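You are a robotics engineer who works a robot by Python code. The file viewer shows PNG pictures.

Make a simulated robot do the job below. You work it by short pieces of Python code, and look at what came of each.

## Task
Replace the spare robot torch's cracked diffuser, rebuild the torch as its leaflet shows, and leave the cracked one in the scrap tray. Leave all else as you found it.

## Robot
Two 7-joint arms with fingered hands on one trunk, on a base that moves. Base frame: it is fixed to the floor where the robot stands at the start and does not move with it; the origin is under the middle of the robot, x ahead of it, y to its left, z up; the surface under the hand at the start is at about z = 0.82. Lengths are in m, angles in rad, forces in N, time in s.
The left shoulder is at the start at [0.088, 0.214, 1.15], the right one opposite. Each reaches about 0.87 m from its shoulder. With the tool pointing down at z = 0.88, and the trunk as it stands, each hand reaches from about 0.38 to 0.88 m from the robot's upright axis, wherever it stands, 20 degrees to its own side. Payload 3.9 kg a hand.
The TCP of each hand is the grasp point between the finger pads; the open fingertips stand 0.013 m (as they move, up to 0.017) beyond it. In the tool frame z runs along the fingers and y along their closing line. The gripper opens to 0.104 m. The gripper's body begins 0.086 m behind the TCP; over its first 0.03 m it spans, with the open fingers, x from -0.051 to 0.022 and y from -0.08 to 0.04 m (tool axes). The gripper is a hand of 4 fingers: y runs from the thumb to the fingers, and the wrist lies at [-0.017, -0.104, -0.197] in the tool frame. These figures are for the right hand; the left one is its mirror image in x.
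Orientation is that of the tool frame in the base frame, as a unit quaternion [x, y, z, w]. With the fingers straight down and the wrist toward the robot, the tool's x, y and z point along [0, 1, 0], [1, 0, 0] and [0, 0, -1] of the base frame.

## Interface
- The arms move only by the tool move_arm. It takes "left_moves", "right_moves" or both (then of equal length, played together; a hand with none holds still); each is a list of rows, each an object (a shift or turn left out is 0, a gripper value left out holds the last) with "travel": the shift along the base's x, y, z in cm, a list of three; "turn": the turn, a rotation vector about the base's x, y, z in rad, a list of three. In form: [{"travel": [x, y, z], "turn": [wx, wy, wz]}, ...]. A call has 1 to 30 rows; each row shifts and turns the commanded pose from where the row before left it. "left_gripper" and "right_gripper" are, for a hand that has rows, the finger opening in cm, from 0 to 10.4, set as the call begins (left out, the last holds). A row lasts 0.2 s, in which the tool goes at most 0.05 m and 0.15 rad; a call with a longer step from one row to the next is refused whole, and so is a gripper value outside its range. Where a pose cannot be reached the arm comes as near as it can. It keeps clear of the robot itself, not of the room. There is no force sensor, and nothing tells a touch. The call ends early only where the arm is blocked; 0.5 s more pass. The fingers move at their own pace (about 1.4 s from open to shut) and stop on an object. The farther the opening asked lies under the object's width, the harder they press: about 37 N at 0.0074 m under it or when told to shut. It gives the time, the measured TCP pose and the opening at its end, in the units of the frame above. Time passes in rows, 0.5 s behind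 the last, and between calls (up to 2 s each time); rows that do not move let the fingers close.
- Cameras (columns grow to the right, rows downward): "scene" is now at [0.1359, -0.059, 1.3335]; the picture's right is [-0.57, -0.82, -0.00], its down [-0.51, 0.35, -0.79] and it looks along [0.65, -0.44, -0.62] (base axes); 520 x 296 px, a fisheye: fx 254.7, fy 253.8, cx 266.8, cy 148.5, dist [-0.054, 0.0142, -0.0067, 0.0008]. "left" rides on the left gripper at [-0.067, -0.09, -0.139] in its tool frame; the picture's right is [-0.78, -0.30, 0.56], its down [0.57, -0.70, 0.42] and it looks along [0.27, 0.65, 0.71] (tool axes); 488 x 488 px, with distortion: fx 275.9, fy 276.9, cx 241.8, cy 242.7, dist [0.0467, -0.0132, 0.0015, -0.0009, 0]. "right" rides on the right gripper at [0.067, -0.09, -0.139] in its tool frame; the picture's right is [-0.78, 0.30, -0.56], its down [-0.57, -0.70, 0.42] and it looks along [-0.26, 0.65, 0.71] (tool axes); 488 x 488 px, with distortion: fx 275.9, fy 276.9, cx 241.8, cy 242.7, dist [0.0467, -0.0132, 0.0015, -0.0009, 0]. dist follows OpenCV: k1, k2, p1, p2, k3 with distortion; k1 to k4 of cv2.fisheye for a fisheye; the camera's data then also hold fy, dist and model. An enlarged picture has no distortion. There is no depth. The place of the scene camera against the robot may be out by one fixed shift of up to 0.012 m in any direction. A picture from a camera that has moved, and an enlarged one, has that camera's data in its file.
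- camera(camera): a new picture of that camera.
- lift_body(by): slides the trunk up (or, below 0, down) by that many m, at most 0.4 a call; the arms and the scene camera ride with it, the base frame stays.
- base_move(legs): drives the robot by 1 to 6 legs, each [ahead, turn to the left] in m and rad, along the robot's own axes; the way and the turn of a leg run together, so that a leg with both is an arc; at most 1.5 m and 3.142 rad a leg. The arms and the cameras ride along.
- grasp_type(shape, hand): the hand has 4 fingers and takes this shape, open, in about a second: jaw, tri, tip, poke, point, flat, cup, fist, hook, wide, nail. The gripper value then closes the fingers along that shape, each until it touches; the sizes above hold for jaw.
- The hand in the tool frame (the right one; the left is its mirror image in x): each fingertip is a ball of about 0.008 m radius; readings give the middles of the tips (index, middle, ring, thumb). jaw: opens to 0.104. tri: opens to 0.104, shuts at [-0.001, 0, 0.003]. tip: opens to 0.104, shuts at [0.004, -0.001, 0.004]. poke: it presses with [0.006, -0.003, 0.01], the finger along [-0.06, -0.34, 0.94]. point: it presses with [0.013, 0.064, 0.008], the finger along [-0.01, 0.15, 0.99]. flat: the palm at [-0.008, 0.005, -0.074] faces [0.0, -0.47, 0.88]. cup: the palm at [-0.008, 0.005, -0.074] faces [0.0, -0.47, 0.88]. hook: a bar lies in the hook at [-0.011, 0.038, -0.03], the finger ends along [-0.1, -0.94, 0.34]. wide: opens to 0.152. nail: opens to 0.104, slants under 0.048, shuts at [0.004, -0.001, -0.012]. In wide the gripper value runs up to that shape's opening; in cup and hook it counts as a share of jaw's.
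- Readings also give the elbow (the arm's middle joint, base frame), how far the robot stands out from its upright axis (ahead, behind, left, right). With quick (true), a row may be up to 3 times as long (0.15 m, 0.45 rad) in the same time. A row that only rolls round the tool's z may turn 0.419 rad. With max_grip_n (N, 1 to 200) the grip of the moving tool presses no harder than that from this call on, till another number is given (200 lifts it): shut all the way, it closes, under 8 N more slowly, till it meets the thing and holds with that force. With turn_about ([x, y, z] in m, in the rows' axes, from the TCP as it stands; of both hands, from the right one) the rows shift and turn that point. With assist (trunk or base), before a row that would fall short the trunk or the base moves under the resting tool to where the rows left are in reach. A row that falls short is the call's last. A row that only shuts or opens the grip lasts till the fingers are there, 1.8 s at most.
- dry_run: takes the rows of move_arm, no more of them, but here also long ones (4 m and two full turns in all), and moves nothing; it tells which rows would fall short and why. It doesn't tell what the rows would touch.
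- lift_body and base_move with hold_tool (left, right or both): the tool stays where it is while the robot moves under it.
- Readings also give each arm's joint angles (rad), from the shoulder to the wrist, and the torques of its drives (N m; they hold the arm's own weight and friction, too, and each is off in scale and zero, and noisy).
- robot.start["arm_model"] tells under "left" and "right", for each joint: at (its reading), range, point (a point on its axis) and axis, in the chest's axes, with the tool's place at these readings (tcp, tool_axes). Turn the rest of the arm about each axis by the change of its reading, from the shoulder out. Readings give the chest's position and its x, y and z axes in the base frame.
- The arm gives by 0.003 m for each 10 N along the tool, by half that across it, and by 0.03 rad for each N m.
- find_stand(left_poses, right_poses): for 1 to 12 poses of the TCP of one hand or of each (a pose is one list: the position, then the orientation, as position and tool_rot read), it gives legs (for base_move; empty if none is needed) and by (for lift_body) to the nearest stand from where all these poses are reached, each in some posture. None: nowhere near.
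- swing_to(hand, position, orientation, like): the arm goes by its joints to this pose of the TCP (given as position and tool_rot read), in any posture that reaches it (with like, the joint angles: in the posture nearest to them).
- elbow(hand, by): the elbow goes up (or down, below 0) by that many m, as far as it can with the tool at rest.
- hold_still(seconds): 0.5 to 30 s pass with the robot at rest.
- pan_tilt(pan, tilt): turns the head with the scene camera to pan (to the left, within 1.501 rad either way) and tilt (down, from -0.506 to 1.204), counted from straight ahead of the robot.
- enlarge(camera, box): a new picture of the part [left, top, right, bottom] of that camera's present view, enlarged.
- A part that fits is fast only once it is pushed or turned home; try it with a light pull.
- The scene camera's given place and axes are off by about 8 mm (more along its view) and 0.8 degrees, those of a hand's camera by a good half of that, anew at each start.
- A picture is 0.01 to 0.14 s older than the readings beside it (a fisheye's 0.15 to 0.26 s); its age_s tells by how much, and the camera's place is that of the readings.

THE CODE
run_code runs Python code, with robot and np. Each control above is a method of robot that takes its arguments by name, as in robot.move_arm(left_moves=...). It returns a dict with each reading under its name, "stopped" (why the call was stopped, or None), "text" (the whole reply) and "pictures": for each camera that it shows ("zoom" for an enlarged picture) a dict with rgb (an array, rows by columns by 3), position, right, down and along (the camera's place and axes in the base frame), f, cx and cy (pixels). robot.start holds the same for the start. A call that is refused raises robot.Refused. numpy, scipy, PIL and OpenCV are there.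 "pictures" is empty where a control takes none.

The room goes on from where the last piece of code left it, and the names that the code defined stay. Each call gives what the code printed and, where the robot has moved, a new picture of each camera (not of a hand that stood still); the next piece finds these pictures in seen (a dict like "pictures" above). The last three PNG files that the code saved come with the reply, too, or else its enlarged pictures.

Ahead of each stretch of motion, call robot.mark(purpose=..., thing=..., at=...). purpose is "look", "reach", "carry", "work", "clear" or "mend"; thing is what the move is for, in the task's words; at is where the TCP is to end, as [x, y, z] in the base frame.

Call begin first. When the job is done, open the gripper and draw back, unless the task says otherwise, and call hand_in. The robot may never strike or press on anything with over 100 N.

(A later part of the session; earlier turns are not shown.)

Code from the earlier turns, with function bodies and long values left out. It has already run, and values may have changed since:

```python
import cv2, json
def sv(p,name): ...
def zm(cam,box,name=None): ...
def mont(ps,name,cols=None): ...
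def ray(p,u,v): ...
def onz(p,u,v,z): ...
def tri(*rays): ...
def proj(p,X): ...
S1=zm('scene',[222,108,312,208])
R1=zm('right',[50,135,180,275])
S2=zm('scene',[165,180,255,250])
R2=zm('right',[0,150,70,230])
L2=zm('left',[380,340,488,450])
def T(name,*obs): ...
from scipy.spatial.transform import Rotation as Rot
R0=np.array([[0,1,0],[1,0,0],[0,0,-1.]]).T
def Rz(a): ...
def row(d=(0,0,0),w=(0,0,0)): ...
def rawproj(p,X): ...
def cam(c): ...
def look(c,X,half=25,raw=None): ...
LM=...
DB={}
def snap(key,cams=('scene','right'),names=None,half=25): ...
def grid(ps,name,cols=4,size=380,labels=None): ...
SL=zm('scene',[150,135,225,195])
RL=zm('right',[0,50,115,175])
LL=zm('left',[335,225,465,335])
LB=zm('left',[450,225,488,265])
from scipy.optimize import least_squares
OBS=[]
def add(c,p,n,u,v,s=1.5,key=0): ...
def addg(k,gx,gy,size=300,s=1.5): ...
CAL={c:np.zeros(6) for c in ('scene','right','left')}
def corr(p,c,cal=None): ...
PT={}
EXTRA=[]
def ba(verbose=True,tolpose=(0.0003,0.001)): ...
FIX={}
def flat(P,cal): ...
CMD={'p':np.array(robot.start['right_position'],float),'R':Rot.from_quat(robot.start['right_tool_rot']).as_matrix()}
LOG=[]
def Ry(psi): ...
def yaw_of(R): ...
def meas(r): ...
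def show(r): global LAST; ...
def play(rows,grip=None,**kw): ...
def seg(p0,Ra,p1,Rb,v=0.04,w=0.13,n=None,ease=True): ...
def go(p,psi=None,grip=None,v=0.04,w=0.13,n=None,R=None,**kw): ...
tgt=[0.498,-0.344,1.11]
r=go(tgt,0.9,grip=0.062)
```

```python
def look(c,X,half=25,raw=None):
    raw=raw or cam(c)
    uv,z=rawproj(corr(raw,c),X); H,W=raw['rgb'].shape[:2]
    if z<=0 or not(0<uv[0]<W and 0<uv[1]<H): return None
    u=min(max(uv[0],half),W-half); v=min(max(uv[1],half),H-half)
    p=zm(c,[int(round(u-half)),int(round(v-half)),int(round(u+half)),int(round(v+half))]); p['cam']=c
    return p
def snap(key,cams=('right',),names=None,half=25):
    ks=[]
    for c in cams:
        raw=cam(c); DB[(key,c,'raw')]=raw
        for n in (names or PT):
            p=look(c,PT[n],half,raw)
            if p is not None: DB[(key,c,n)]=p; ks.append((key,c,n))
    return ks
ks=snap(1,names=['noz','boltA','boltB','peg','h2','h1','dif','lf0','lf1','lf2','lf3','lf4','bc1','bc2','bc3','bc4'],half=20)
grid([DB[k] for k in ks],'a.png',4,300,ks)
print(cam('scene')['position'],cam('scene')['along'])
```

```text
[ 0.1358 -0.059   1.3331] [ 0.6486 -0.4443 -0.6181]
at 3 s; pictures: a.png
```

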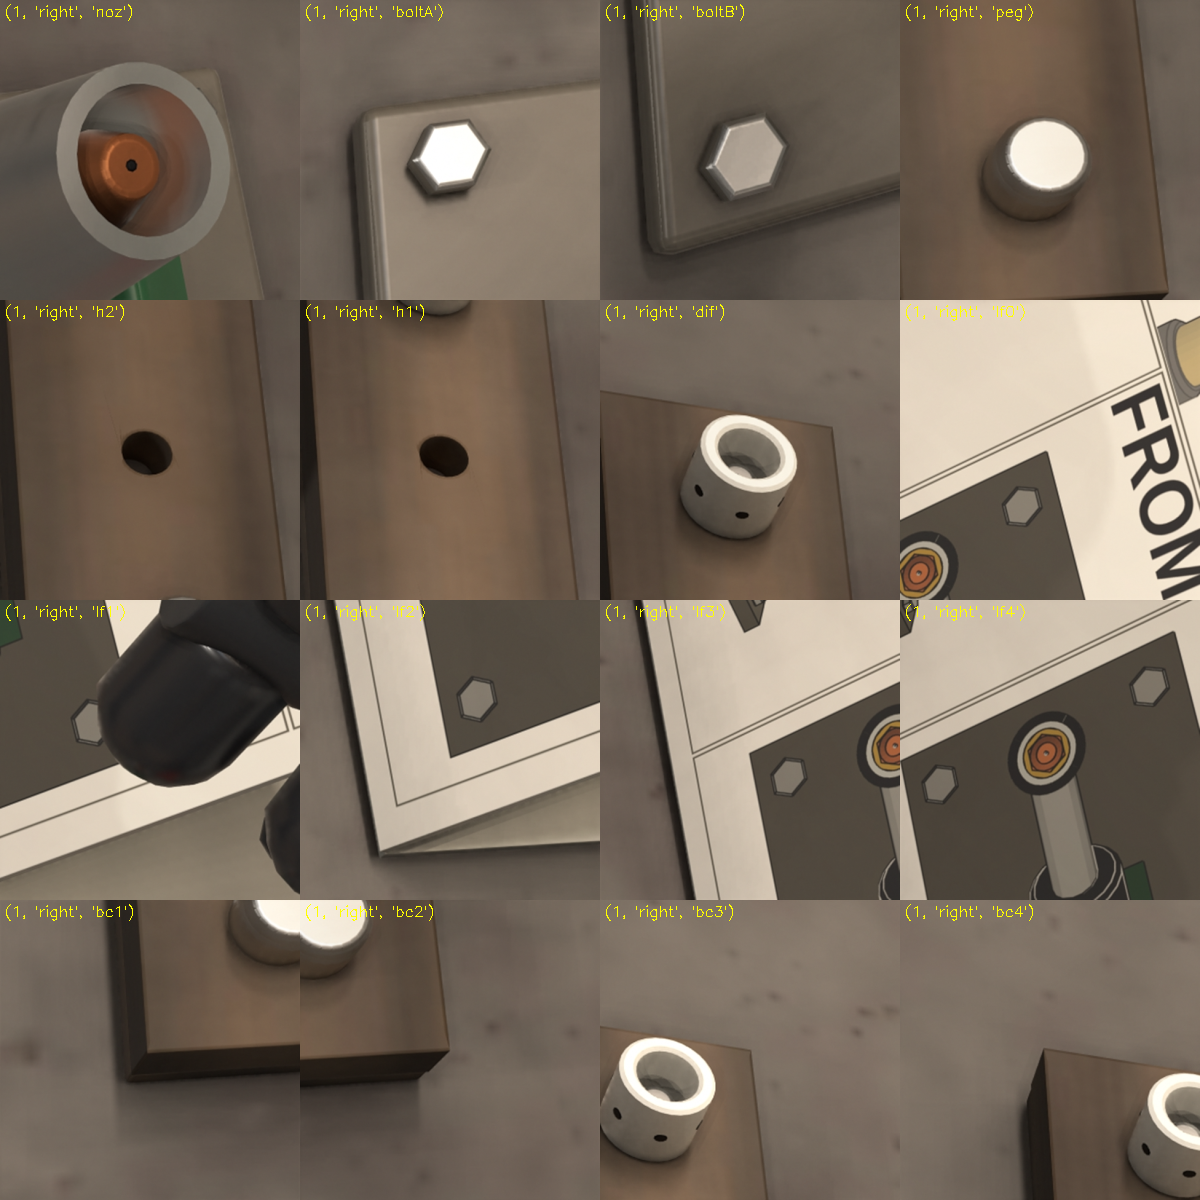

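```python
for n,(u,v) in dict(noz=(144,161),boltA=(452,153),boltB=(749,154),peg=(1047,154),h2=(147,453),h1=(444,456),dif=(749,453),lf0=(1047,452),lf2=(450,757),lf3=(750,754),lf4=(1046,753),bc1=(147,1052),bc2=(448,1050),bc3=(751,1051),bc4=(1045,1049)).items():
    addg((1,'right',n),u,v,s=1.2)
add('right',DB[(1,'right','noz')],'tiptop',131.5*488/300,165.5*488/300,2,1)
add('right',DB[(0,'right','noz')],'tiptop',133*488/300,192*488/300,2,0)
add('scene',DB[(0,'scene','noz')],'tiptop',142*520/300,149*520/300,2,0)
K=ba(tolpose=(0.0007,0.002)); print(K)
def overlay(p,c,pts,rad=None,col=(0,255,0)):
    q=corr(p,c); im=np.asarray(p['rgb']).astype(np.uint8).copy()
    for X in pts:
        uv=proj(q,X); z=(np.array(X)-q['position'])@q['along']
        cv2.circle(im,(int(uv[0]*16),int(uv[1]*16)),int(16*(rad*q['f']/z if rad else 2)),col,1,cv2.LINE_AA,4)
    return im
def tipsW(r=None):
    r=r or LAST; p,R=meas(r); return [p+R@np.array(t) for t in r['right_fingertips']]
p,R=meas(LAST)
a=look('scene',p+[0,0,-0.01],40); b=look('right',p+[0,0,-0.01],85)
mont([overlay(a,'scene',tipsW(),0.008),overlay(b,'right',tipsW(),0.008)],'a.png')
```

```text
cost 9.781356917379624 219
scene [ 0.009   0.0037  0.0122 -0.0044  0.009  -0.0077] [0.003  0.004  0.0036 0.0046 0.0054 0.0039]
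right [-0.0006  0.0001 -0.0038 -0.001  -0.0041 -0.0072] [0.0022 0.0022 0.0024 0.0038 0.0036 0.0042]
left [-0.0015 -0.0029  0.0039  0.0047 -0.0046  0.0022] [0.0032 0.0029 0.003  0.0059 0.0059 0.0048]
bc1 [ 0.4773 -0.2492  0.843 ] [0.003  0.0019 0.0068]
bc2 [ 0.5269 -0.2497  0.8429] [0.0036 0.002  0.0068]
bc3 [ 0.5287 -0.0653  0.843 ] [0.0038 0.0036 0.0068]
bc4 [ 0.4792 -0.0649  0.843 ] [0.0032 0.0035 0.0068]
boltA [ 0.496  -0.306   0.8369] [0.0032 0.0019 0.0069]
boltB [ 0.4955 -0.3822  0.8369] [0.0032 0.0023 0.0069]
boltC [ 0.6383 -0.3081  0.8369] [0.005  0.0025 0.0069]
boltD [ 0.6377 -0.3834  0.8369] [0.0051 0.0028 0.0069]
dif [ 0.5036 -0.0896  0.8623] [0.0034 0.0032 0.0065]
h1 [ 0.5033 -0.1345  0.843 ] [0.0034 0.0028 0.0068]
h2 [ 0.5028 -0.1796  0.843 ] [0.0033 0.0024 0.0068]
lf0 [ 0.669  -0.0973  0.9189] [0.0054 0.0034 0.006 ]
lf1 [ 0.6677 -0.234   0.9189] [0.0052 0.0025 0.0059]
lf2 [ 0.6276 -0.2331  0.8487] [0.0048 0.0024 0.0068]
lf3 [ 0.629  -0.0968  0.8491] [0.005  0.0034 0.0068]
lf4 [ 0.6488 -0.1129  0.8839] [0.0051 0.0033 0.0064]
noz [ 0.5008 -0.3445  1.049 ] [0.0032 0.0019 0.0046]
peg [ 0.5024 -0.2244  0.8566] [0.0033 0.0021 0.0067]
tiptop [ 0.501  -0.3444  1.0458] [0.0032 0.0019 0.0047]
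{('left', 0): array([-0.    , -0.0001,  0.0001,  0.0003, -0.0003,  0.0001]), ('right', 0): array([-0.0001,  0.0002,  0.    , -0.0001, -0.0002,  0.    ]), ('right', 1): array([ 0.0001, -0.0002, -0.0002, -0.    , -0.0001, -0.0004])}
at 3 s; pictures: a.png
```

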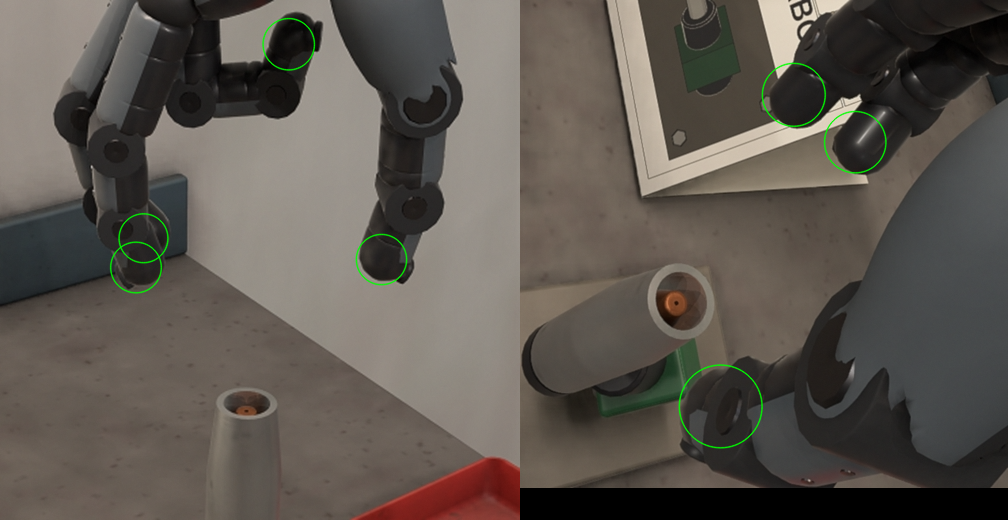

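```python
def bright(im,g=0.55):
    return (255*(np.asarray(im).astype(float)/255)**g).astype(np.uint8)
tw=tipsW()
FT=[look('scene',tw[0],12),look('scene',tw[3],12),look('scene',tw[2],12),look('right',tw[0],22),look('right',tw[1],22),look('right',tw[3],28)]
ims=[]
for p in FT:
    q=dict(p); q['rgb']=bright(p['rgb']); ims.append(overlay(q,p['cam'],tw,0.008))
grid(ims,'a.png',3,488)
for p,i in zip(FT,(0,3,2,0,1,3)): print(p['cam'],p['rgb'].shape,proj(corr(p,p['cam']),tw[i])*488/p['rgb'].shape[0])
```

```text
scene (520, 520, 3) [246.2912 244.6162]
scene (520, 520, 3) [245.0656 244.874 ]
scene (520, 520, 3) [241.3309 247.1782]
right (488, 488, 3) [247.2438 244.1897]
right (488, 488, 3) [239.9447 238.8206]
right (488, 488, 3) [242.1556 241.5712]
at 3 s; pictures: a.png
```

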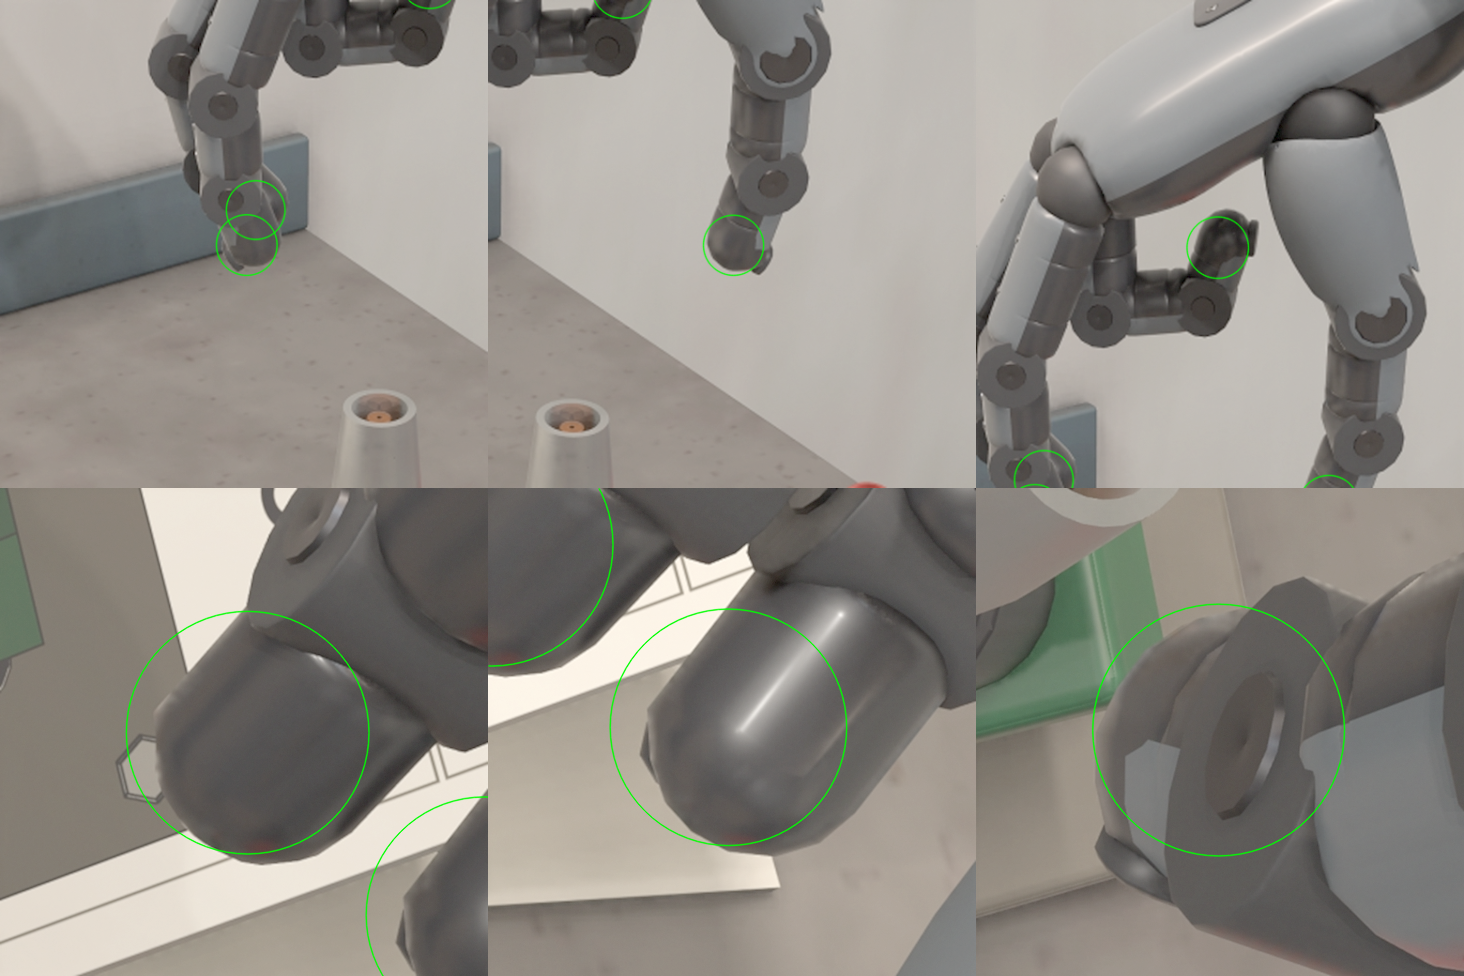

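```python
for j,(p,i,(u,v),s) in enumerate(zip(FT,(0,3,2,0,1,3),[(249,241),(247,243),(246,238),(268,262),(269,256),(236,248)],(4,4,6,10,10,18))):
    n='@ft%d'%j; FIX[n]=tw[i]; sc=p['rgb'].shape[0]/488; add(p['cam'],p,n,u*sc,v*sc,s,1)
K=ba(tolpose=(0.0007,0.002))
def circ(p,c,im,C,r,col=(0,255,0),ax=None):
    q=corr(p,c); t=np.linspace(0,2*np.pi,73)
    e1,e2=np.array([1.,0,0]),np.array([0,1.,0])
    if ax is not None:
        e1=np.cross(e2,ax);e1/=np.linalg.norm(e1);e2=np.cross(ax,e1)
    pts=np.array([proj(q,np.array(C)+r*(np.cos(a)*e1+np.sin(a)*e2)) for a in t])
    cv2.polylines(im,[(pts*16).astype(np.int32)],False,col,1,cv2.LINE_AA,4); return im
def rings(p,C,spec,g=0.7,ax=None):
    im=bright(p['rgb'],g).copy(); a=np.array([0,0,1.]) if ax is None else np.array(ax)
    for dz,r in spec: circ(p,p['cam'],im,np.array(C)+a*dz,r,ax=ax)
    return im
N=PT['noz']
pa=look('scene',N-[0,0,0.05],30); pb=look('right',N-[0,0,0.04],50); R1['cam']='right'
spec=[(0,0.0103),(-0.035,0.0135),(-0.097,0.0135),(-0.107,0.0145)]
mont([rings(pa,N,spec),rings(pb,N,spec),rings(R1,N,spec)],'a.png')
```

```text
cost 12.088154434829349 231
scene [ 0.0097  0.0044  0.0132 -0.0049  0.007  -0.0102] [0.0025 0.0025 0.0026 0.0045 0.0049 0.0032]
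right [-0.0016 -0.0003 -0.0029  0.0005 -0.006  -0.0096] [0.001  0.0009 0.0012 0.0033 0.003  0.0036]
left [-0.0008 -0.0015  0.0044  0.0019 -0.0049  0.0004] [0.0024 0.0024 0.002  0.0052 0.0054 0.0044]
bc1 [ 0.476  -0.2485  0.8435] [0.0012 0.0009 0.0024]
bc2 [ 0.5254 -0.2487  0.8435] [0.0014 0.0009 0.0024]
bc3 [ 0.5266 -0.065   0.8435] [0.0016 0.0019 0.0025]
bc4 [ 0.4773 -0.0648  0.8436] [0.0015 0.0019 0.0024]
boltA [ 0.4948 -0.305   0.8375] [0.0013 0.0009 0.0025]
boltB [ 0.4946 -0.3808  0.8375] [0.0014 0.0009 0.0025]
boltC [ 0.6365 -0.3065  0.8375] [0.0021 0.0012 0.0025]
boltD [ 0.6361 -0.3815  0.8375] [0.0023 0.0011 0.0025]
dif [ 0.5017 -0.0894  0.8627] [0.0015 0.0017 0.0024]
h1 [ 0.5015 -0.1341  0.8435] [0.0014 0.0015 0.0024]
h2 [ 0.5012 -0.179   0.8435] [0.0014 0.0013 0.0024]
lf0 [ 0.6665 -0.0965  0.919 ] [0.0021 0.0018 0.0021]
lf1 [ 0.6657 -0.2326  0.919 ] [0.0021 0.0012 0.0021]
lf2 [ 0.6256 -0.2319  0.8492] [0.0019 0.0012 0.0026]
lf3 [ 0.6265 -0.0961  0.8495] [0.0021 0.0018 0.0026]
lf4 [ 0.6464 -0.1121  0.8842] [0.0021 0.0017 0.0024]
noz [ 0.4999 -0.3432  1.0487] [0.0009 0.0004 0.0011]
peg [ 0.501  -0.2237  0.857 ] [0.0013 0.001  0.0023]
tiptop [ 0.5001 -0.3431  1.0455] [0.0009 0.0005 0.0011]
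at 3 s; pictures: a.png
```

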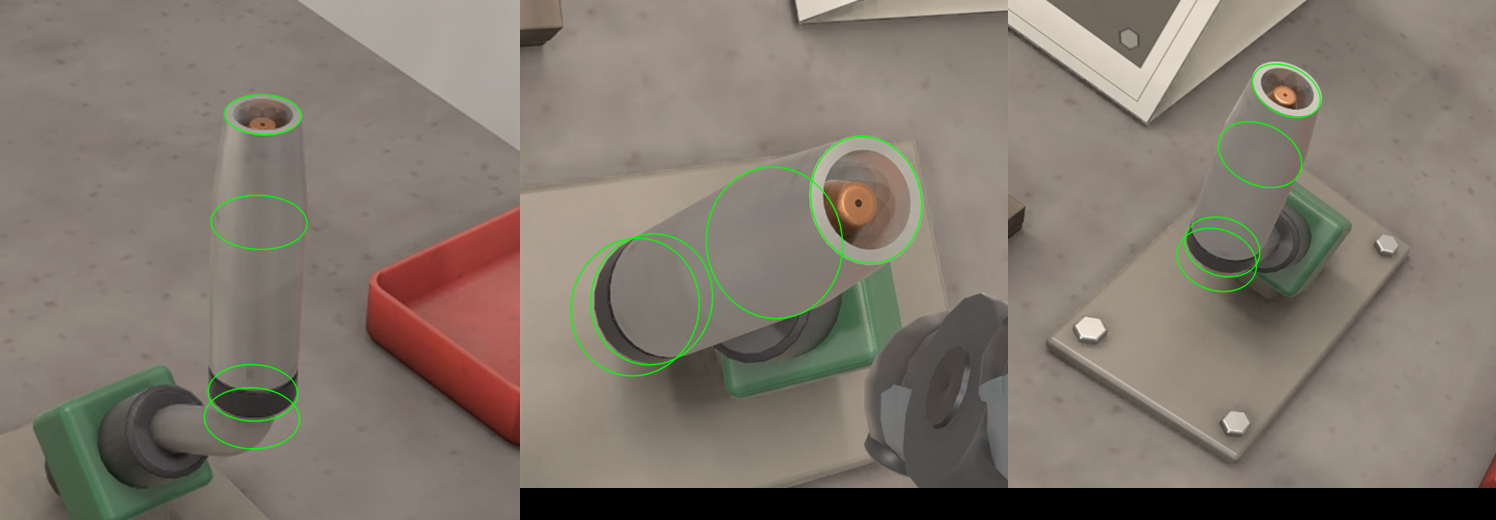

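```python
AX=np.array([0.5000,-0.3432])
def err():
    p,R=meas(LAST); return p-CMD['p']
def tcp_for(X,psi,off=(-0.001,0,0)): return np.array(X,float)-Ry(psi)@np.array(off)
tgt=tcp_for([*AX,1.010],0.9)
robot.mark(purpose='reach',thing='torch nozzle',at=list(tgt))
r=go(tgt-err(),0.9,grip=0.05,v=0.03)
print('target',tgt, 'off',meas(r)[0]-tgt)
pa=look('scene',N-[0,0,0.04],30); pb=look('right',N-[0,0,0.03],80)
spec=[(0,0.0103),(-0.027,0.0135),(-0.086,0.0135)]
mont([rings(pa,N,spec),rings(pb,N,spec)],'a.png')
```

```text
t 4.9 stopped None | pos [ 0.5034 -0.3427  1.0097] err mm [1.2 1.7 0.1] yaw 0.903 rot err [ 0.002 -0.005  0.003] grip 0.0493
  tips [[0.0101, 0.0323, 0.0043], [-0.0108, 0.0329, 0.0036], [-0.0298, -0.0066, -0.0542], [-0.0002, -0.0339, 0.003]] 
  q [0.161, 1.566, 0.145, 1.988, 1.953, -1.248, -0.429] tau [9.69, 12.26, 9.11, -0.81, -0.37, 0.58, -0.03] elbow [0.1159, -0.5112, 1.1274] chest z 1.1179
target [ 0.4992 -0.3426  1.01  ] off [ 0.0042 -0.0001 -0.0003]
at 5 s; pictures: scene, right, a.png
```

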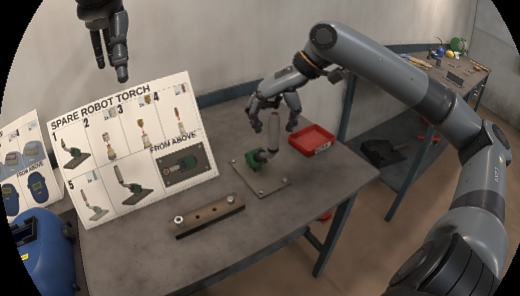

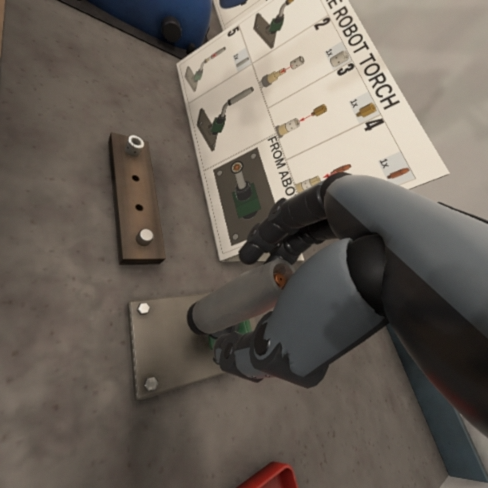

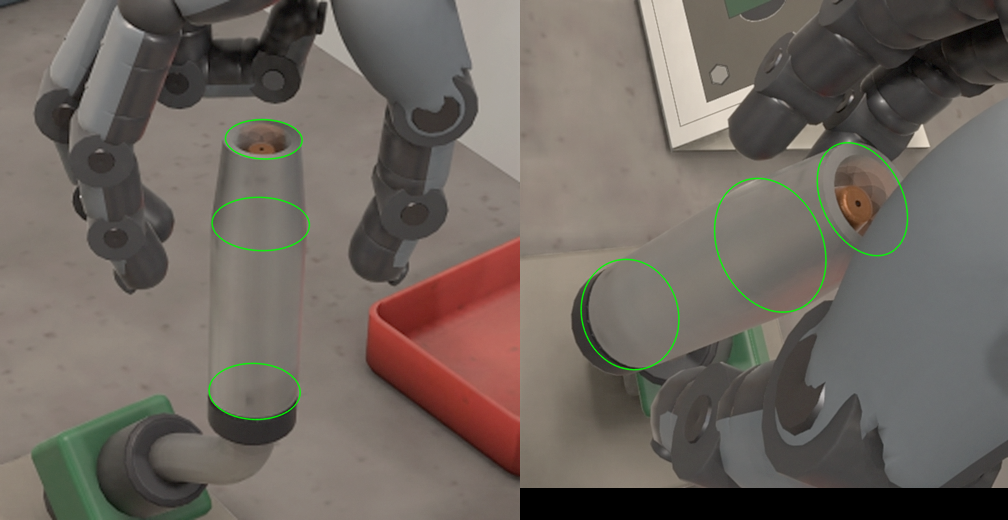

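```python
c=robot.camera(camera='right'); print(c['text']); print(c.keys())
def hand_from_cam(p):
    Rc=np.array([p['right'],p['down'],p['along']]).T
    R=Rc@RC_T.T
    return np.array(p['position'])-R@PC_T,R
ps=robot.start['pictures']['right']; p_,R_=meas(robot.start)
RC_T=R_.T@np.array([ps['right'],ps['down'],ps['along']]).T; PC_T=R_.T@(np.array(ps['position'])-p_); print(RC_T,PC_T)
for p in (DB[(1,'right','raw')],DB[(1,'right','noz')],LAST['pictures'].get('right'),seen['right'],c['pictures']['right']):
    if p is not None:
        a,b=hand_from_cam(p); print(a,yaw_of(b),b[:,2],p['age_s'])
print(LAST['text'])
```

```text
taken
dict_keys(['stopped', 'text', 'taken', 'pictures'])
[[-0.775  -0.5736 -0.2654]
 [ 0.2955 -0.7     0.6501]
 [-0.5586  0.4254  0.712 ]] [ 0.0675 -0.0892 -0.1375]
[ 0.4951 -0.3428  1.1099] 0.90450925309609 [ 0.0012 -0.0037 -1.    ] 0.119
[ 0.4951 -0.3428  1.1099] 0.90450925309609 [ 0.0012 -0.0037 -1.    ] 0.119
[ 0.5046 -0.3442  1.0105] 0.9005262720057224 [ 0.0021 -0.0016 -1.    ] 0.102
[ 0.5046 -0.3442  1.0105] 0.9005262720057224 [ 0.0021 -0.0016 -1.    ] 0.102
t: 4.9
left_position: [0.5555, -0.0715, 1.2052]
left_tool_rot: [0.707, 0.707, 0.0, 0.0]
left_grip_width: 0.1039
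left_shape: jaw
left_fingertips: [[-0.0117, 0.0591, 0.0029], [0.011, 0.0611, 0.0032], [0.0345, 0.0604, 0.001], [-0.0005, -0.0598, 0.0014]]
left_joint angles: [2.032, 0.668, -1.185, 1.232, -1.696, 1.62, -2.142]
left_joint torques: [15.37, 6.36, 10.37, -2.64, -0.04, -0.5, -0.03]
left_elbow: [0.3347, 0.249, 1.2968]
right_position: [0.5034, -0.3427, 1.0097]
right_tool_rot: [0.328, 0.945, 0.002, 0.002]
right_grip_width: 0.0493
right_shape: tri
right_fingertips: [[0.0101, 0.0323, 0.0043], [-0.0108, 0.0329, 0.0036], [-0.0298, -0.0066, -0.0542], [-0.0002, -0.0339, 0.003]]
right_joint angles: [0.161, 1.566, 0.145, 1.988, 1.953, -1.248, -0.429]
right_joint torques: [9.69, 12.26, 9.11, -0.81, -0.37, 0.58, -0.03]
right_elbow: [0.1159, -0.5112, 1.1274]
right joints allow a turn about the tool's z of: [3.142, -2.793]
trunk travel left (down, up): [-0.575, 0.365]
robot x, y, heading: [0.0004, -0.0004, 0.0]
stands out: [0.634, 0.235, 0.319, 0.575]
chest position: [0.0005, 0.0001, 1.1179]
chest axes: [[1.0, 0.0, -0.0003], [0.0, 1.0, 0.0002], [0.0003, -0.0002, 1.0]]
head pan, tilt: [-0.6, 0.667]
at 5 s; pictures: none, as the robot has not moved
```

```python
def ortho(p,c,X,e1,e2,half,res,q=None):
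    q=q or corr(p,c); n=int(round(half/res)); g=np.arange(-n,n+1)*res
    A,B=np.meshgrid(g,g); W=np.array(X)+A[...,None]*e1+B[...,None]*e2-q['position']
    z=W@q['along']; u=q['cx']+q['f']*(W@q['right'])/z; v=q['cy']+q['f']*(W@q['down'])/z
    return cv2.remap(np.asarray(p['rgb']).astype(np.uint8),u.astype(np.float32),v.astype(np.float32),cv2.INTER_LINEAR,borderMode=cv2.BORDER_REPLICATE)
def plane_of(n):
    if n.startswith('lf'):
        e1=PT['lf2']-PT['lf3'];e1/=np.linalg.norm(e1); e2=PT['lf0']-PT['lf3'];e2-=e1*(e1@e2);e2/=np.linalg.norm(e2); return e1,e2
    return np.array([1.,0,0]),np.array([0,1.,0])
def feat(im,s=2):
    g=np.log(cv2.GaussianBlur(cv2.cvtColor(im,cv2.COLOR_RGB2GRAY).astype(np.float32),(0,0),s)+10)
    return g-cv2.GaussianBlur(g,(0,0),12)
REF={}
for o in OBS:
    if o[0]=='right' and o[6]==1 and o[2] in ('boltA','boltB','peg','h1','h2','lf0','lf2','lf3','lf4','bc1','bc2','bc3','bc4'): REF[o[2]]=o
def match(p,n,search=0.005):
    o=REF[n]; e1,e2=plane_of(n); res=0.0001
    half={'boltA':0.0065,'boltB':0.0065,'peg':0.009,'h1':0.008,'h2':0.008}.get(n,0.012 if n.startswith('lf') else 0.006)
    oo,d=ray(corr(o[1],'right'),o[3],o[4]); nn=np.cross(e1,e2); X0=oo+d*((PT[n]-oo)@nn)/(d@nn)
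    m=int(0.003/res)
    t=feat(ortho(o[1],'right',X0,e1,e2,half+0.003,res))[m:-m,m:-m]; s=feat(ortho(p,p['cam'],PT[n],e1,e2,half+search+0.003,res))[m:-m,m:-m]
    M=cv2.matchTemplate(s,t,cv2.TM_CCOEFF_NORMED); _,sc,_,(i,j)=cv2.minMaxLoc(M); c=(M.shape[0]-1)/2
    X=PT[n]+e1*(i-c)*res+e2*(j-c)*res
    return proj(corr(p,p['cam']),X),sc,X-PT[n]
def autoobs(key,names=None,thr=0.75,verbose=True):
    ks=snap(key,names=names or list(REF),half=25); out=[]
    for k in ks:
        uv,sc,d=match(DB[k],k[2])
        if verbose: print(k[2],'%.2f'%sc,np.round(d*1000,1),end='; ')
        if sc>thr: add('right',DB[k],k[2],uv[0],uv[1],1.5,key); out.append(k[2])
    if verbose: print()
    return out
autoobs(2)
p=look('right',PT['tiptop'],20); DB[(2,'right','tiptop')]=p
sv(p,'a.png')
K=ba(tolpose=(0.001,0.002)); print(K)
```

```text
boltA 0.98 [ 1.7 -0.2  0. ]; boltB 0.76 [ 1.5 -0.1  0. ]; peg 0.97 [ 1.7 -0.6  0. ]; h2 0.92 [ 1.9 -0.6  0. ]; h1 0.97 [ 1.9 -0.7  0. ]; lf0 0.99 [ 0.5 -2.5  0.9]; lf2 0.94 [ 0.6 -1.6  1. ]; lf3 1.00 [ 0.6 -2.3  1.1]; lf4 0.99 [ 0.5 -2.3  0.9]; bc1 0.72 [ 1.5 -0.2  0. ]; bc2 0.93 [ 1.7 -0.5  0. ]; bc3 0.93 [ 2.1 -0.9  0. ]; bc4 0.99 [ 2.1 -0.8  0. ]; 
cost 14.157503075173562 261
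scene [ 0.0095  0.0042  0.0127 -0.0054  0.0068 -0.0091] [0.0026 0.0024 0.0025 0.0044 0.0049 0.0031]
right [-0.0023 -0.0004 -0.0034  0.0001 -0.0045 -0.0093] [0.0009 0.001  0.0012 0.0032 0.0029 0.0036]
left [-0.0011 -0.0019  0.0044  0.0026 -0.0054  0.0012] [0.0025 0.0025 0.0021 0.0052 0.0054 0.0044]
bc1 [ 0.4767 -0.2483  0.8426] [0.0011 0.0009 0.0022]
bc2 [ 0.5262 -0.2486  0.8425] [0.0013 0.0009 0.0022]
bc3 [ 0.5277 -0.0645  0.8425] [0.0016 0.0018 0.0023]
bc4 [ 0.4782 -0.0642  0.8426] [0.0015 0.0018 0.0022]
boltA [ 0.4955 -0.3049  0.8366] [0.0012 0.0008 0.0023]
boltB [ 0.4951 -0.3809  0.8366] [0.0013 0.0008 0.0023]
boltC [ 0.6376 -0.3065  0.8366] [0.0019 0.0012 0.0024]
boltD [ 0.637  -0.3819  0.8366] [0.0021 0.0011 0.0024]
dif [ 0.5026 -0.0889  0.8618] [0.0014 0.0016 0.0022]
h1 [ 0.5024 -0.1336  0.8425] [0.0014 0.0014 0.0022]
h2 [ 0.5021 -0.1786  0.8425] [0.0013 0.0012 0.0022]
lf0 [ 0.6679 -0.0961  0.9183] [0.002  0.0017 0.0019]
lf1 [ 0.6669 -0.2326  0.9183] [0.0019 0.0012 0.002 ]
lf2 [ 0.627  -0.2319  0.8479] [0.0018 0.0011 0.0023]
lf3 [ 0.6279 -0.0957  0.8484] [0.0019 0.0018 0.0024]
lf4 [ 0.6478 -0.1117  0.8832] [0.0019 0.0017 0.0021]
noz [ 0.5001 -0.3432  1.0485] [0.0008 0.0004 0.0011]
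peg [ 0.5017 -0.2235  0.8561] [0.0012 0.001  0.0021]
tiptop [ 0.5003 -0.3431  1.0453] [0.0009 0.0004 0.0011]
res right lf2 0 [2.7 0.6]
{('left', 0): array([-0.0001, -0.0001,  0.0003,  0.0002, -0.0003,  0.0001]), ('right', 0): array([-0.    ,  0.0004,  0.0002, -0.0003,  0.0001,  0.0005]), ('right', 1): array([ 0.0005, -0.0004,  0.0004, -0.0005,  0.0002, -0.    ]), ('right', 2): array([-0.0006, -0.0001, -0.0008,  0.0008, -0.0006, -0.001 ])}
at 5 s; pictures: a.png
```

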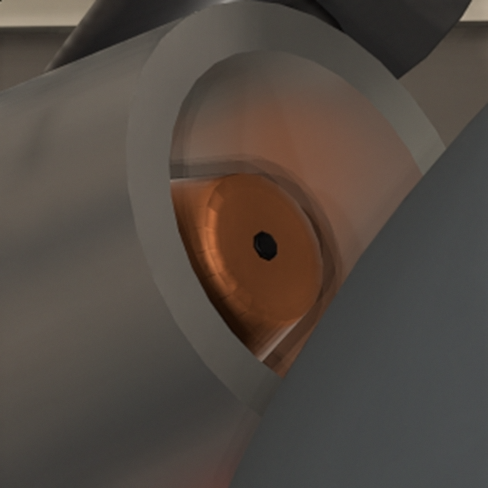

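```python
add('right',DB[(2,'right','tiptop')],'tiptop',265,245,2,2)
PC_T=np.array([0.067,-0.0895,-0.1385])
def state():
    p,R=meas(LAST); a,b=hand_from_cam(cam('right'))
    pm=(p+a)/2; Rm=Rot.from_matrix([R,b]).mean().as_matrix()
    print('  read',p,'cam',a,'mean-cmd mm',np.round((pm-CMD['p'])*1000,1),'tilt',np.round(Rm[:2,2],4),'yaw %.4f'%yaw_of(Rm))
    return pm,Rm
r=play([row((-0.0035,0.0005,0))]); state()
robot.mark(purpose='reach',thing='torch nozzle',at=list(tgt))
r=play([row()],grip=0,max_grip_n=30); state()
pa=look('scene',N-[0,0,0.04],30); pb=look('right',N-[0,0,0.04],80)
mont([rings(pa,N,spec),rings(pb,N,spec)],'a.png')
```

```text
t 5.7 stopped None | pos [ 0.4994 -0.3439  1.0092] err mm [ 0.7 -0.  -0.4] yaw 0.903 rot err [ 0.001 -0.004  0.003] grip 0.0493
  tips [[0.0101, 0.0323, 0.0043], [-0.0108, 0.0329, 0.0036], [-0.0298, -0.0066, -0.0542], [-0.0002, -0.0339, 0.003]] 
  q [0.124, 1.566, 0.183, 2.002, 1.955, -1.25, -0.426] tau [9.49, 11.93, 9.11, -0.85, -0.42, 0.71, -0.01] elbow [0.1121, -0.5138, 1.1257] chest z 1.1179
  read [ 0.4994 -0.3439  1.0092] cam [ 0.4985 -0.3426  1.0105] mean-cmd mm [0.2 0.6 0.2] tilt [ 0.0029 -0.0006] yaw 0.9032
t 7.8 stopped None | pos [ 0.4994 -0.3435  1.009 ] err mm [ 0.7  0.4 -0.6] yaw 0.903 rot err [ 0.002 -0.005  0.003] grip 0.0163
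  tips [[0.008, 0.0157, 0.0038], [-0.0111, 0.0154, 0.0044], [-0.0304, -0.0077, -0.0589], [0.0002, -0.0176, 0.0018]] 
  q [0.122, 1.564, 0.185, 2.004, 1.953, -1.246, -0.424] tau [9.16, 11.98, 9.48, -1.37, -0.8, 0.49, -0.16] elbow [0.1121, -0.5138, 1.1257] chest z 1.1179
  read [ 0.4994 -0.3435  1.009 ] cam [ 0.4986 -0.3421  1.0103] mean-cmd mm [0.3 1.1 0.1] tilt [0.0035 0.0011] yaw 0.9026
at 8 s; pictures: scene, right, a.png
```

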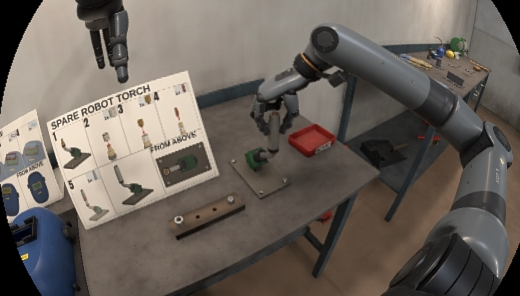

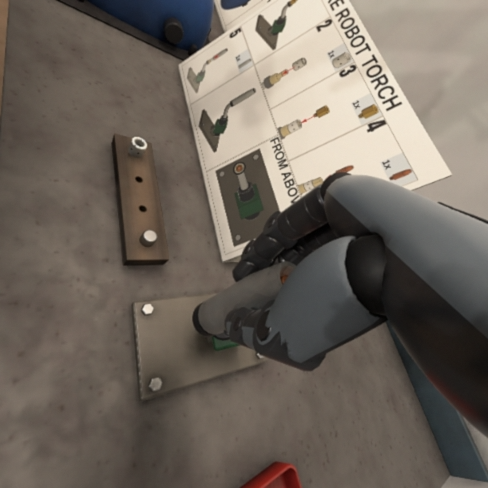

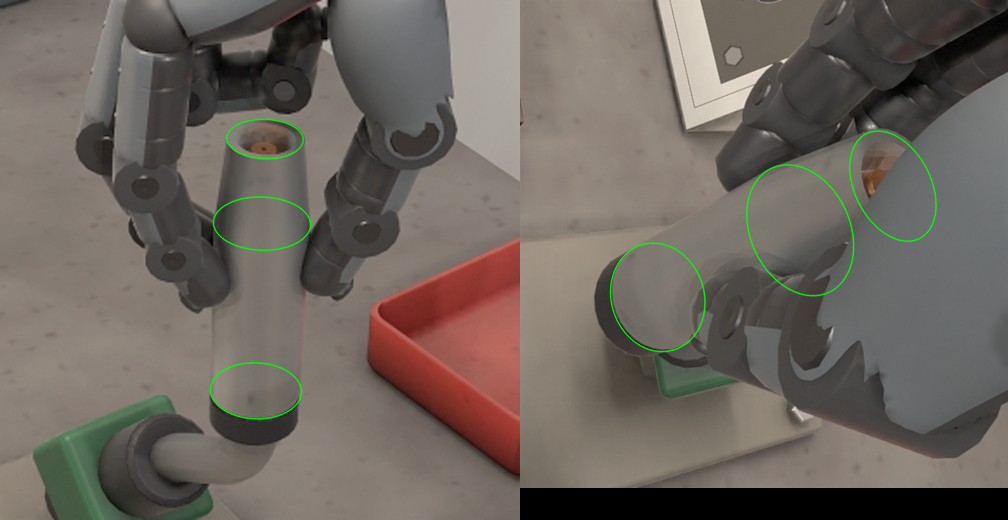

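```python
NOZ_GRIP=(state(),CMD['p'].copy())
autoobs(3)
robot.mark(purpose='work',thing='torch nozzle',at=list(CMD['p']+[0,0,0.008]))
r=play([row((0,0,0.002))]*4); state()
pa=look('scene',N-[0,0,0.06],25); pb=look('right',N-[0,0,0.06],60)
mont([rings(pa,N,spec),rings(pb,N,spec)],'a.png')
```

```text
read [ 0.4994 -0.3435  1.009 ] cam [ 0.4986 -0.3421  1.0103] mean-cmd mm [0.3 1.1 0.1] tilt [0.0035 0.0011] yaw 0.9026
boltA 0.97 [-0.3  0.6  0. ]; boltB 0.80 [-0.3  0.3  0. ]; peg 0.96 [-0.4  0.9  0. ]; h2 0.92 [-0.4  1.1  0. ]; h1 0.98 [-0.4  1.3  0. ]; lf0 0.99 [0.3 1.3 0.4]; lf2 0.97 [0.1 0.7 0.1]; lf3 1.00 [0.  1.5 0. ]; lf4 1.00 [0.1 1.4 0.2]; bc1 0.70 [-0.6  0.9  0. ]; bc2 0.95 [-0.2  0.8  0. ]; bc3 0.89 [-0.2  1.7  0. ]; bc4 0.99 [-0.5  1.7  0. ]; 
t 8.9 stopped None | pos [ 0.4997 -0.344   1.0112] err mm [ 1.  -0.1 -6.4] yaw 0.903 rot err [ 0.002 -0.001  0.003] grip 0.015
  tips [[0.008, 0.0157, 0.0038], [-0.0114, 0.0165, 0.0044], [-0.03, -0.0054, -0.0644], [0.0002, -0.0176, 0.0018]] 
  q [0.124, 1.566, 0.192, 1.998, 1.962, -1.258, -0.424] tau [13.71, 14.3, 13.2, -2.6, -0.95, 0.75, -0.03] elbow [0.1121, -0.5138, 1.1257] chest z 1.1169
  read [ 0.4997 -0.344   1.0112] cam [ 0.4988 -0.3439  1.0121] mean-cmd mm [ 0.6 -0.1 -5.9] tilt [-0.0009  0.0022] yaw 0.9021
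at 9 s; pictures: scene, a.png
```

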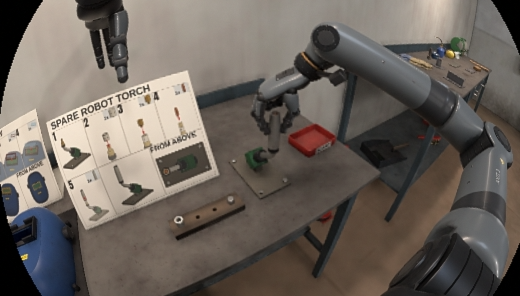

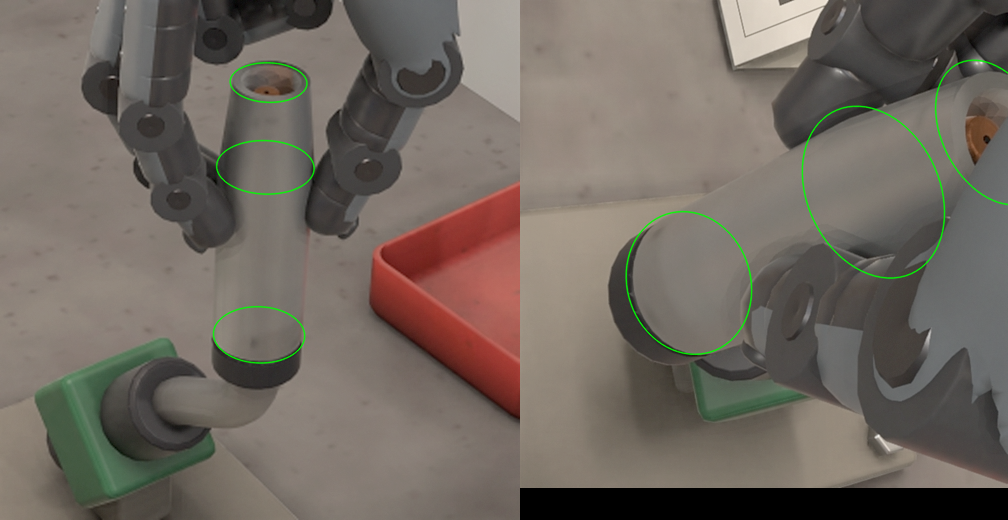

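```python
robot.mark(purpose='work',thing='torch nozzle',at=list(CMD['p']+[0,0,0.002]))
r=play([row((0,0,0.0005),(0,0,0.08))]*4); state()
pa=look('scene',N-[0,0,0.06],25); pb=look('right',N-[0,0,0.06],60)
mont([rings(pa,N,spec),rings(pb,N,spec)],'a.png')
```

```text
t 10.1 stopped None | pos [ 0.4982 -0.3452  1.0199] err mm [-0.5 -1.3  0.3] yaw 1.217 rot err [ 0.006 -0.003 -0.003] grip 0.0153
  tips [[0.008, 0.0157, 0.0038], [-0.0114, 0.0165, 0.0044], [-0.03, -0.0054, -0.0644], [0.0002, -0.0176, 0.0018]] 
  q [0.37, 1.477, 0.035, 1.861, 2.065, -1.477, -0.724] tau [10.89, 13.15, 8.89, -1.34, -0.5, -0.02, -0.1] elbow [0.1443, -0.5056, 1.1052] chest z 1.1159
  read [ 0.4982 -0.3452  1.0199] cam [ 0.4987 -0.3449  1.0192] mean-cmd mm [-0.3 -1.2 -0.1] tilt [0.0026 0.0049] yaw 1.2161
at 10 s; pictures: scene, right, a.png
```

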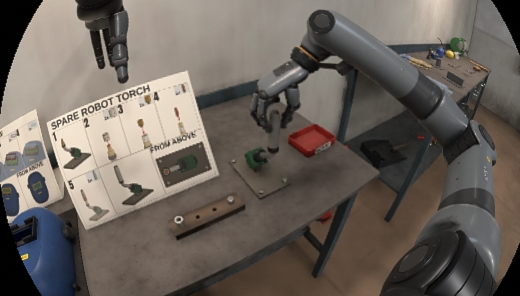

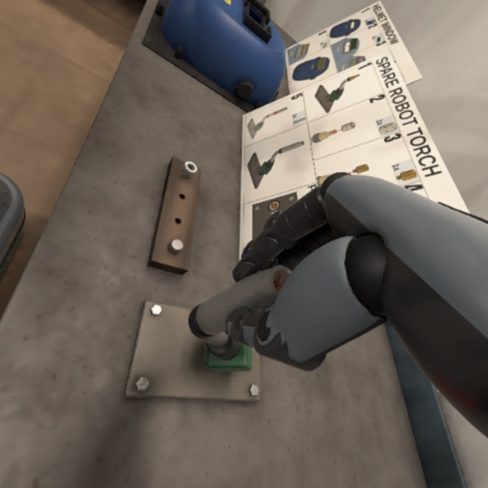

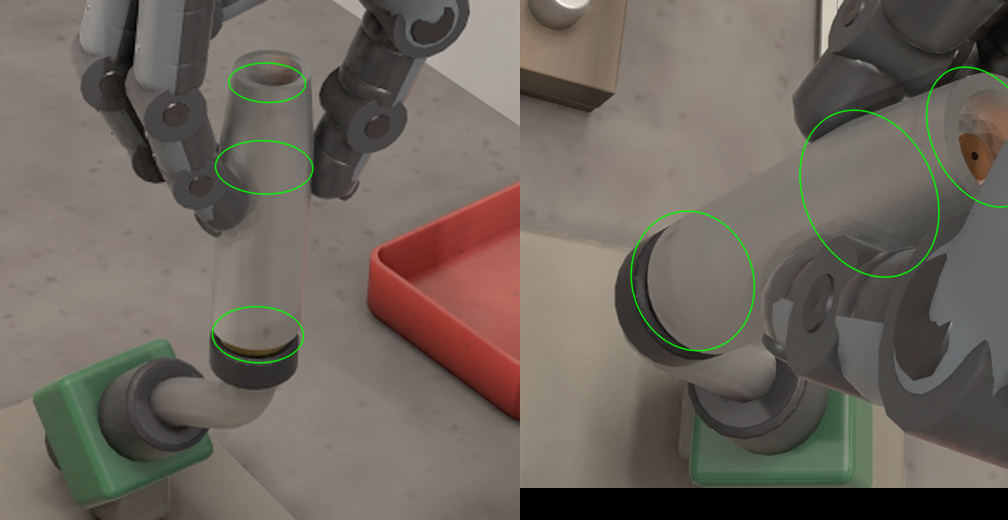

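```python
autoobs(4)
robot.mark(purpose='work',thing='torch nozzle',at=list(CMD['p']+[0,0,0.008]))
r=play([row((0.0002,0.0004,0.0025))]*3,grip=0,max_grip_n=200); state()
pa=look('scene',N-[0,0,0.05],25); pb=look('right',N-[0,0,0.06],60)
mont([rings(pa,N,spec),rings(pb,N,spec)],'a.png')
```

```text
boltA 0.98 [ 0.7 -0.7  0. ]; boltB 0.75 [ 1.1 -0.7  0. ]; peg 0.95 [ 0.  -0.7  0. ]; h2 0.91 [-0.2 -0.5  0. ]; h1 0.97 [-0.4 -0.3  0. ]; lf0 0.99 [0.  1.4 0. ]; lf2 0.16 [-2.   2.  -3.5]; lf3 0.99 [-0.1  1.3 -0.3]; lf4 0.99 [-0.   1.2 -0.1]; bc1 0.83 [ 0.1 -0.9  0. ]; bc2 0.69 [ 1.1 -0.4  0. ]; bc3 0.97 [-0.7  0.4  0. ]; bc4 0.95 [-0.8 -0.2  0. ]; 
t 11.1 stopped None | pos [ 0.4987 -0.3429  1.0277] err mm [-0.6 -0.2  0.6] yaw 1.219 rot err [ 0.001 -0.004 -0.001] grip 0.014
  tips [[0.008, 0.0157, 0.0038], [-0.0114, 0.0165, 0.0044], [-0.03, -0.0041, -0.0648], [-0.0004, -0.0156, 0.002]] 
  q [0.396, 1.477, 0.026, 1.855, 2.065, -1.491, -0.714] tau [11.46, 13.2, 8.75, -0.77, -0.14, 0.48, 0.05] elbow [0.149, -0.5061, 1.1104] chest z 1.1178
  read [ 0.4987 -0.3429  1.0277] cam [ 0.4985 -0.3432  1.0265] mean-cmd mm [-0.7 -0.4  0. ] tilt [0.0034 0.0021] yaw 1.2181
at 11 s; pictures: scene, right, a.png
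```

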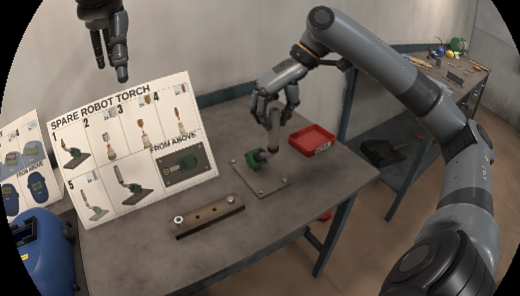

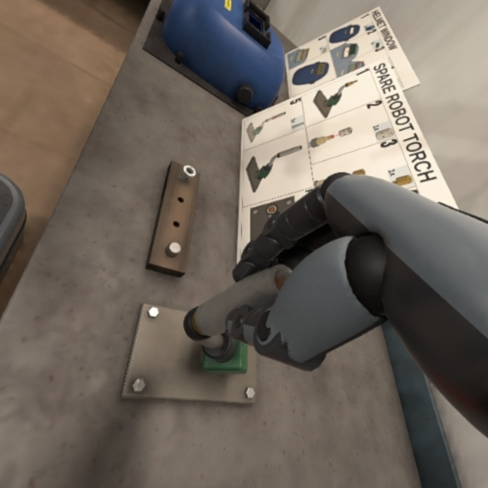

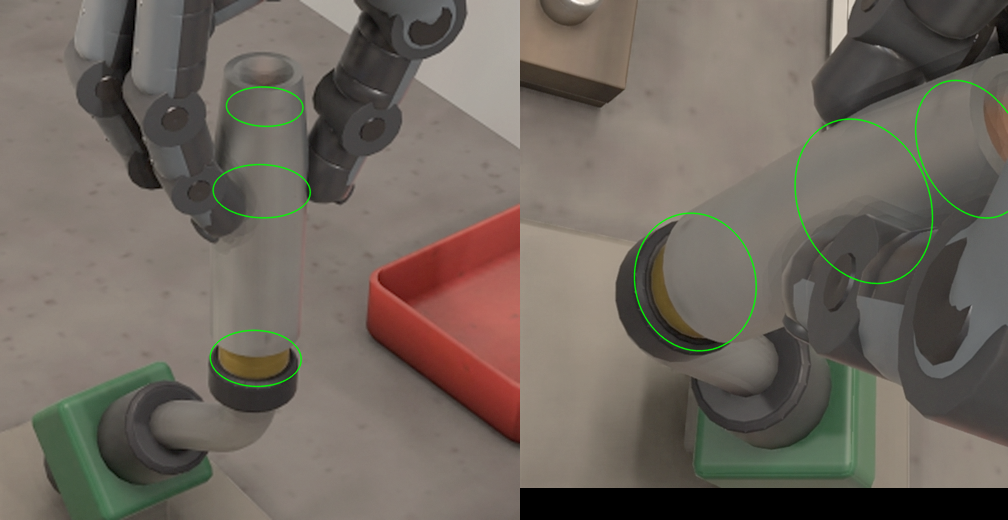

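```python
tg=CMD['p']+[0.0003,0.0003,0.088]
robot.mark(purpose='carry',thing='torch nozzle',at=list(tg))
r=go(tg,v=0.015); pm,Rm=state()
N2=N+[0,0,0.099]
pa=look('scene',N2-[0,0,0.05],30); pb=look('right',N2-[0,0,0.05],70)
mont([rings(pa,N2,spec),rings(pb,N2,spec)],'a.png')
pa=look('scene',N-[0,0,0.045],25); pb=look('right',N-[0,0,0.05],40)
mont([pa,pb],'b.png')
```

```text
t 13.0 stopped None | pos [ 0.4987 -0.3412  1.1153] err mm [-0.9  1.2  0.2] yaw 1.219 rot err [ 0.003 -0.005 -0.001] grip 0.014
  tips [[0.008, 0.0157, 0.0038], [-0.0114, 0.0165, 0.0044], [-0.03, -0.0041, -0.0648], [-0.0004, -0.0156, 0.002]] 
  q [0.682, 1.48, -0.037, 1.747, 2.117, -1.662, -0.614] tau [12.18, 11.51, 8.19, -1.12, -0.15, 0.54, 0.02] elbow [0.1774, -0.4965, 1.1373] chest z 1.1193
  read [ 0.4987 -0.3412  1.1153] cam [ 0.4995 -0.3425  1.1159] mean-cmd mm [-0.5  0.5  0.5] tilt [0.0039 0.0028] yaw 1.2180
at 13 s; pictures: scene, right, a.png, b.png
```

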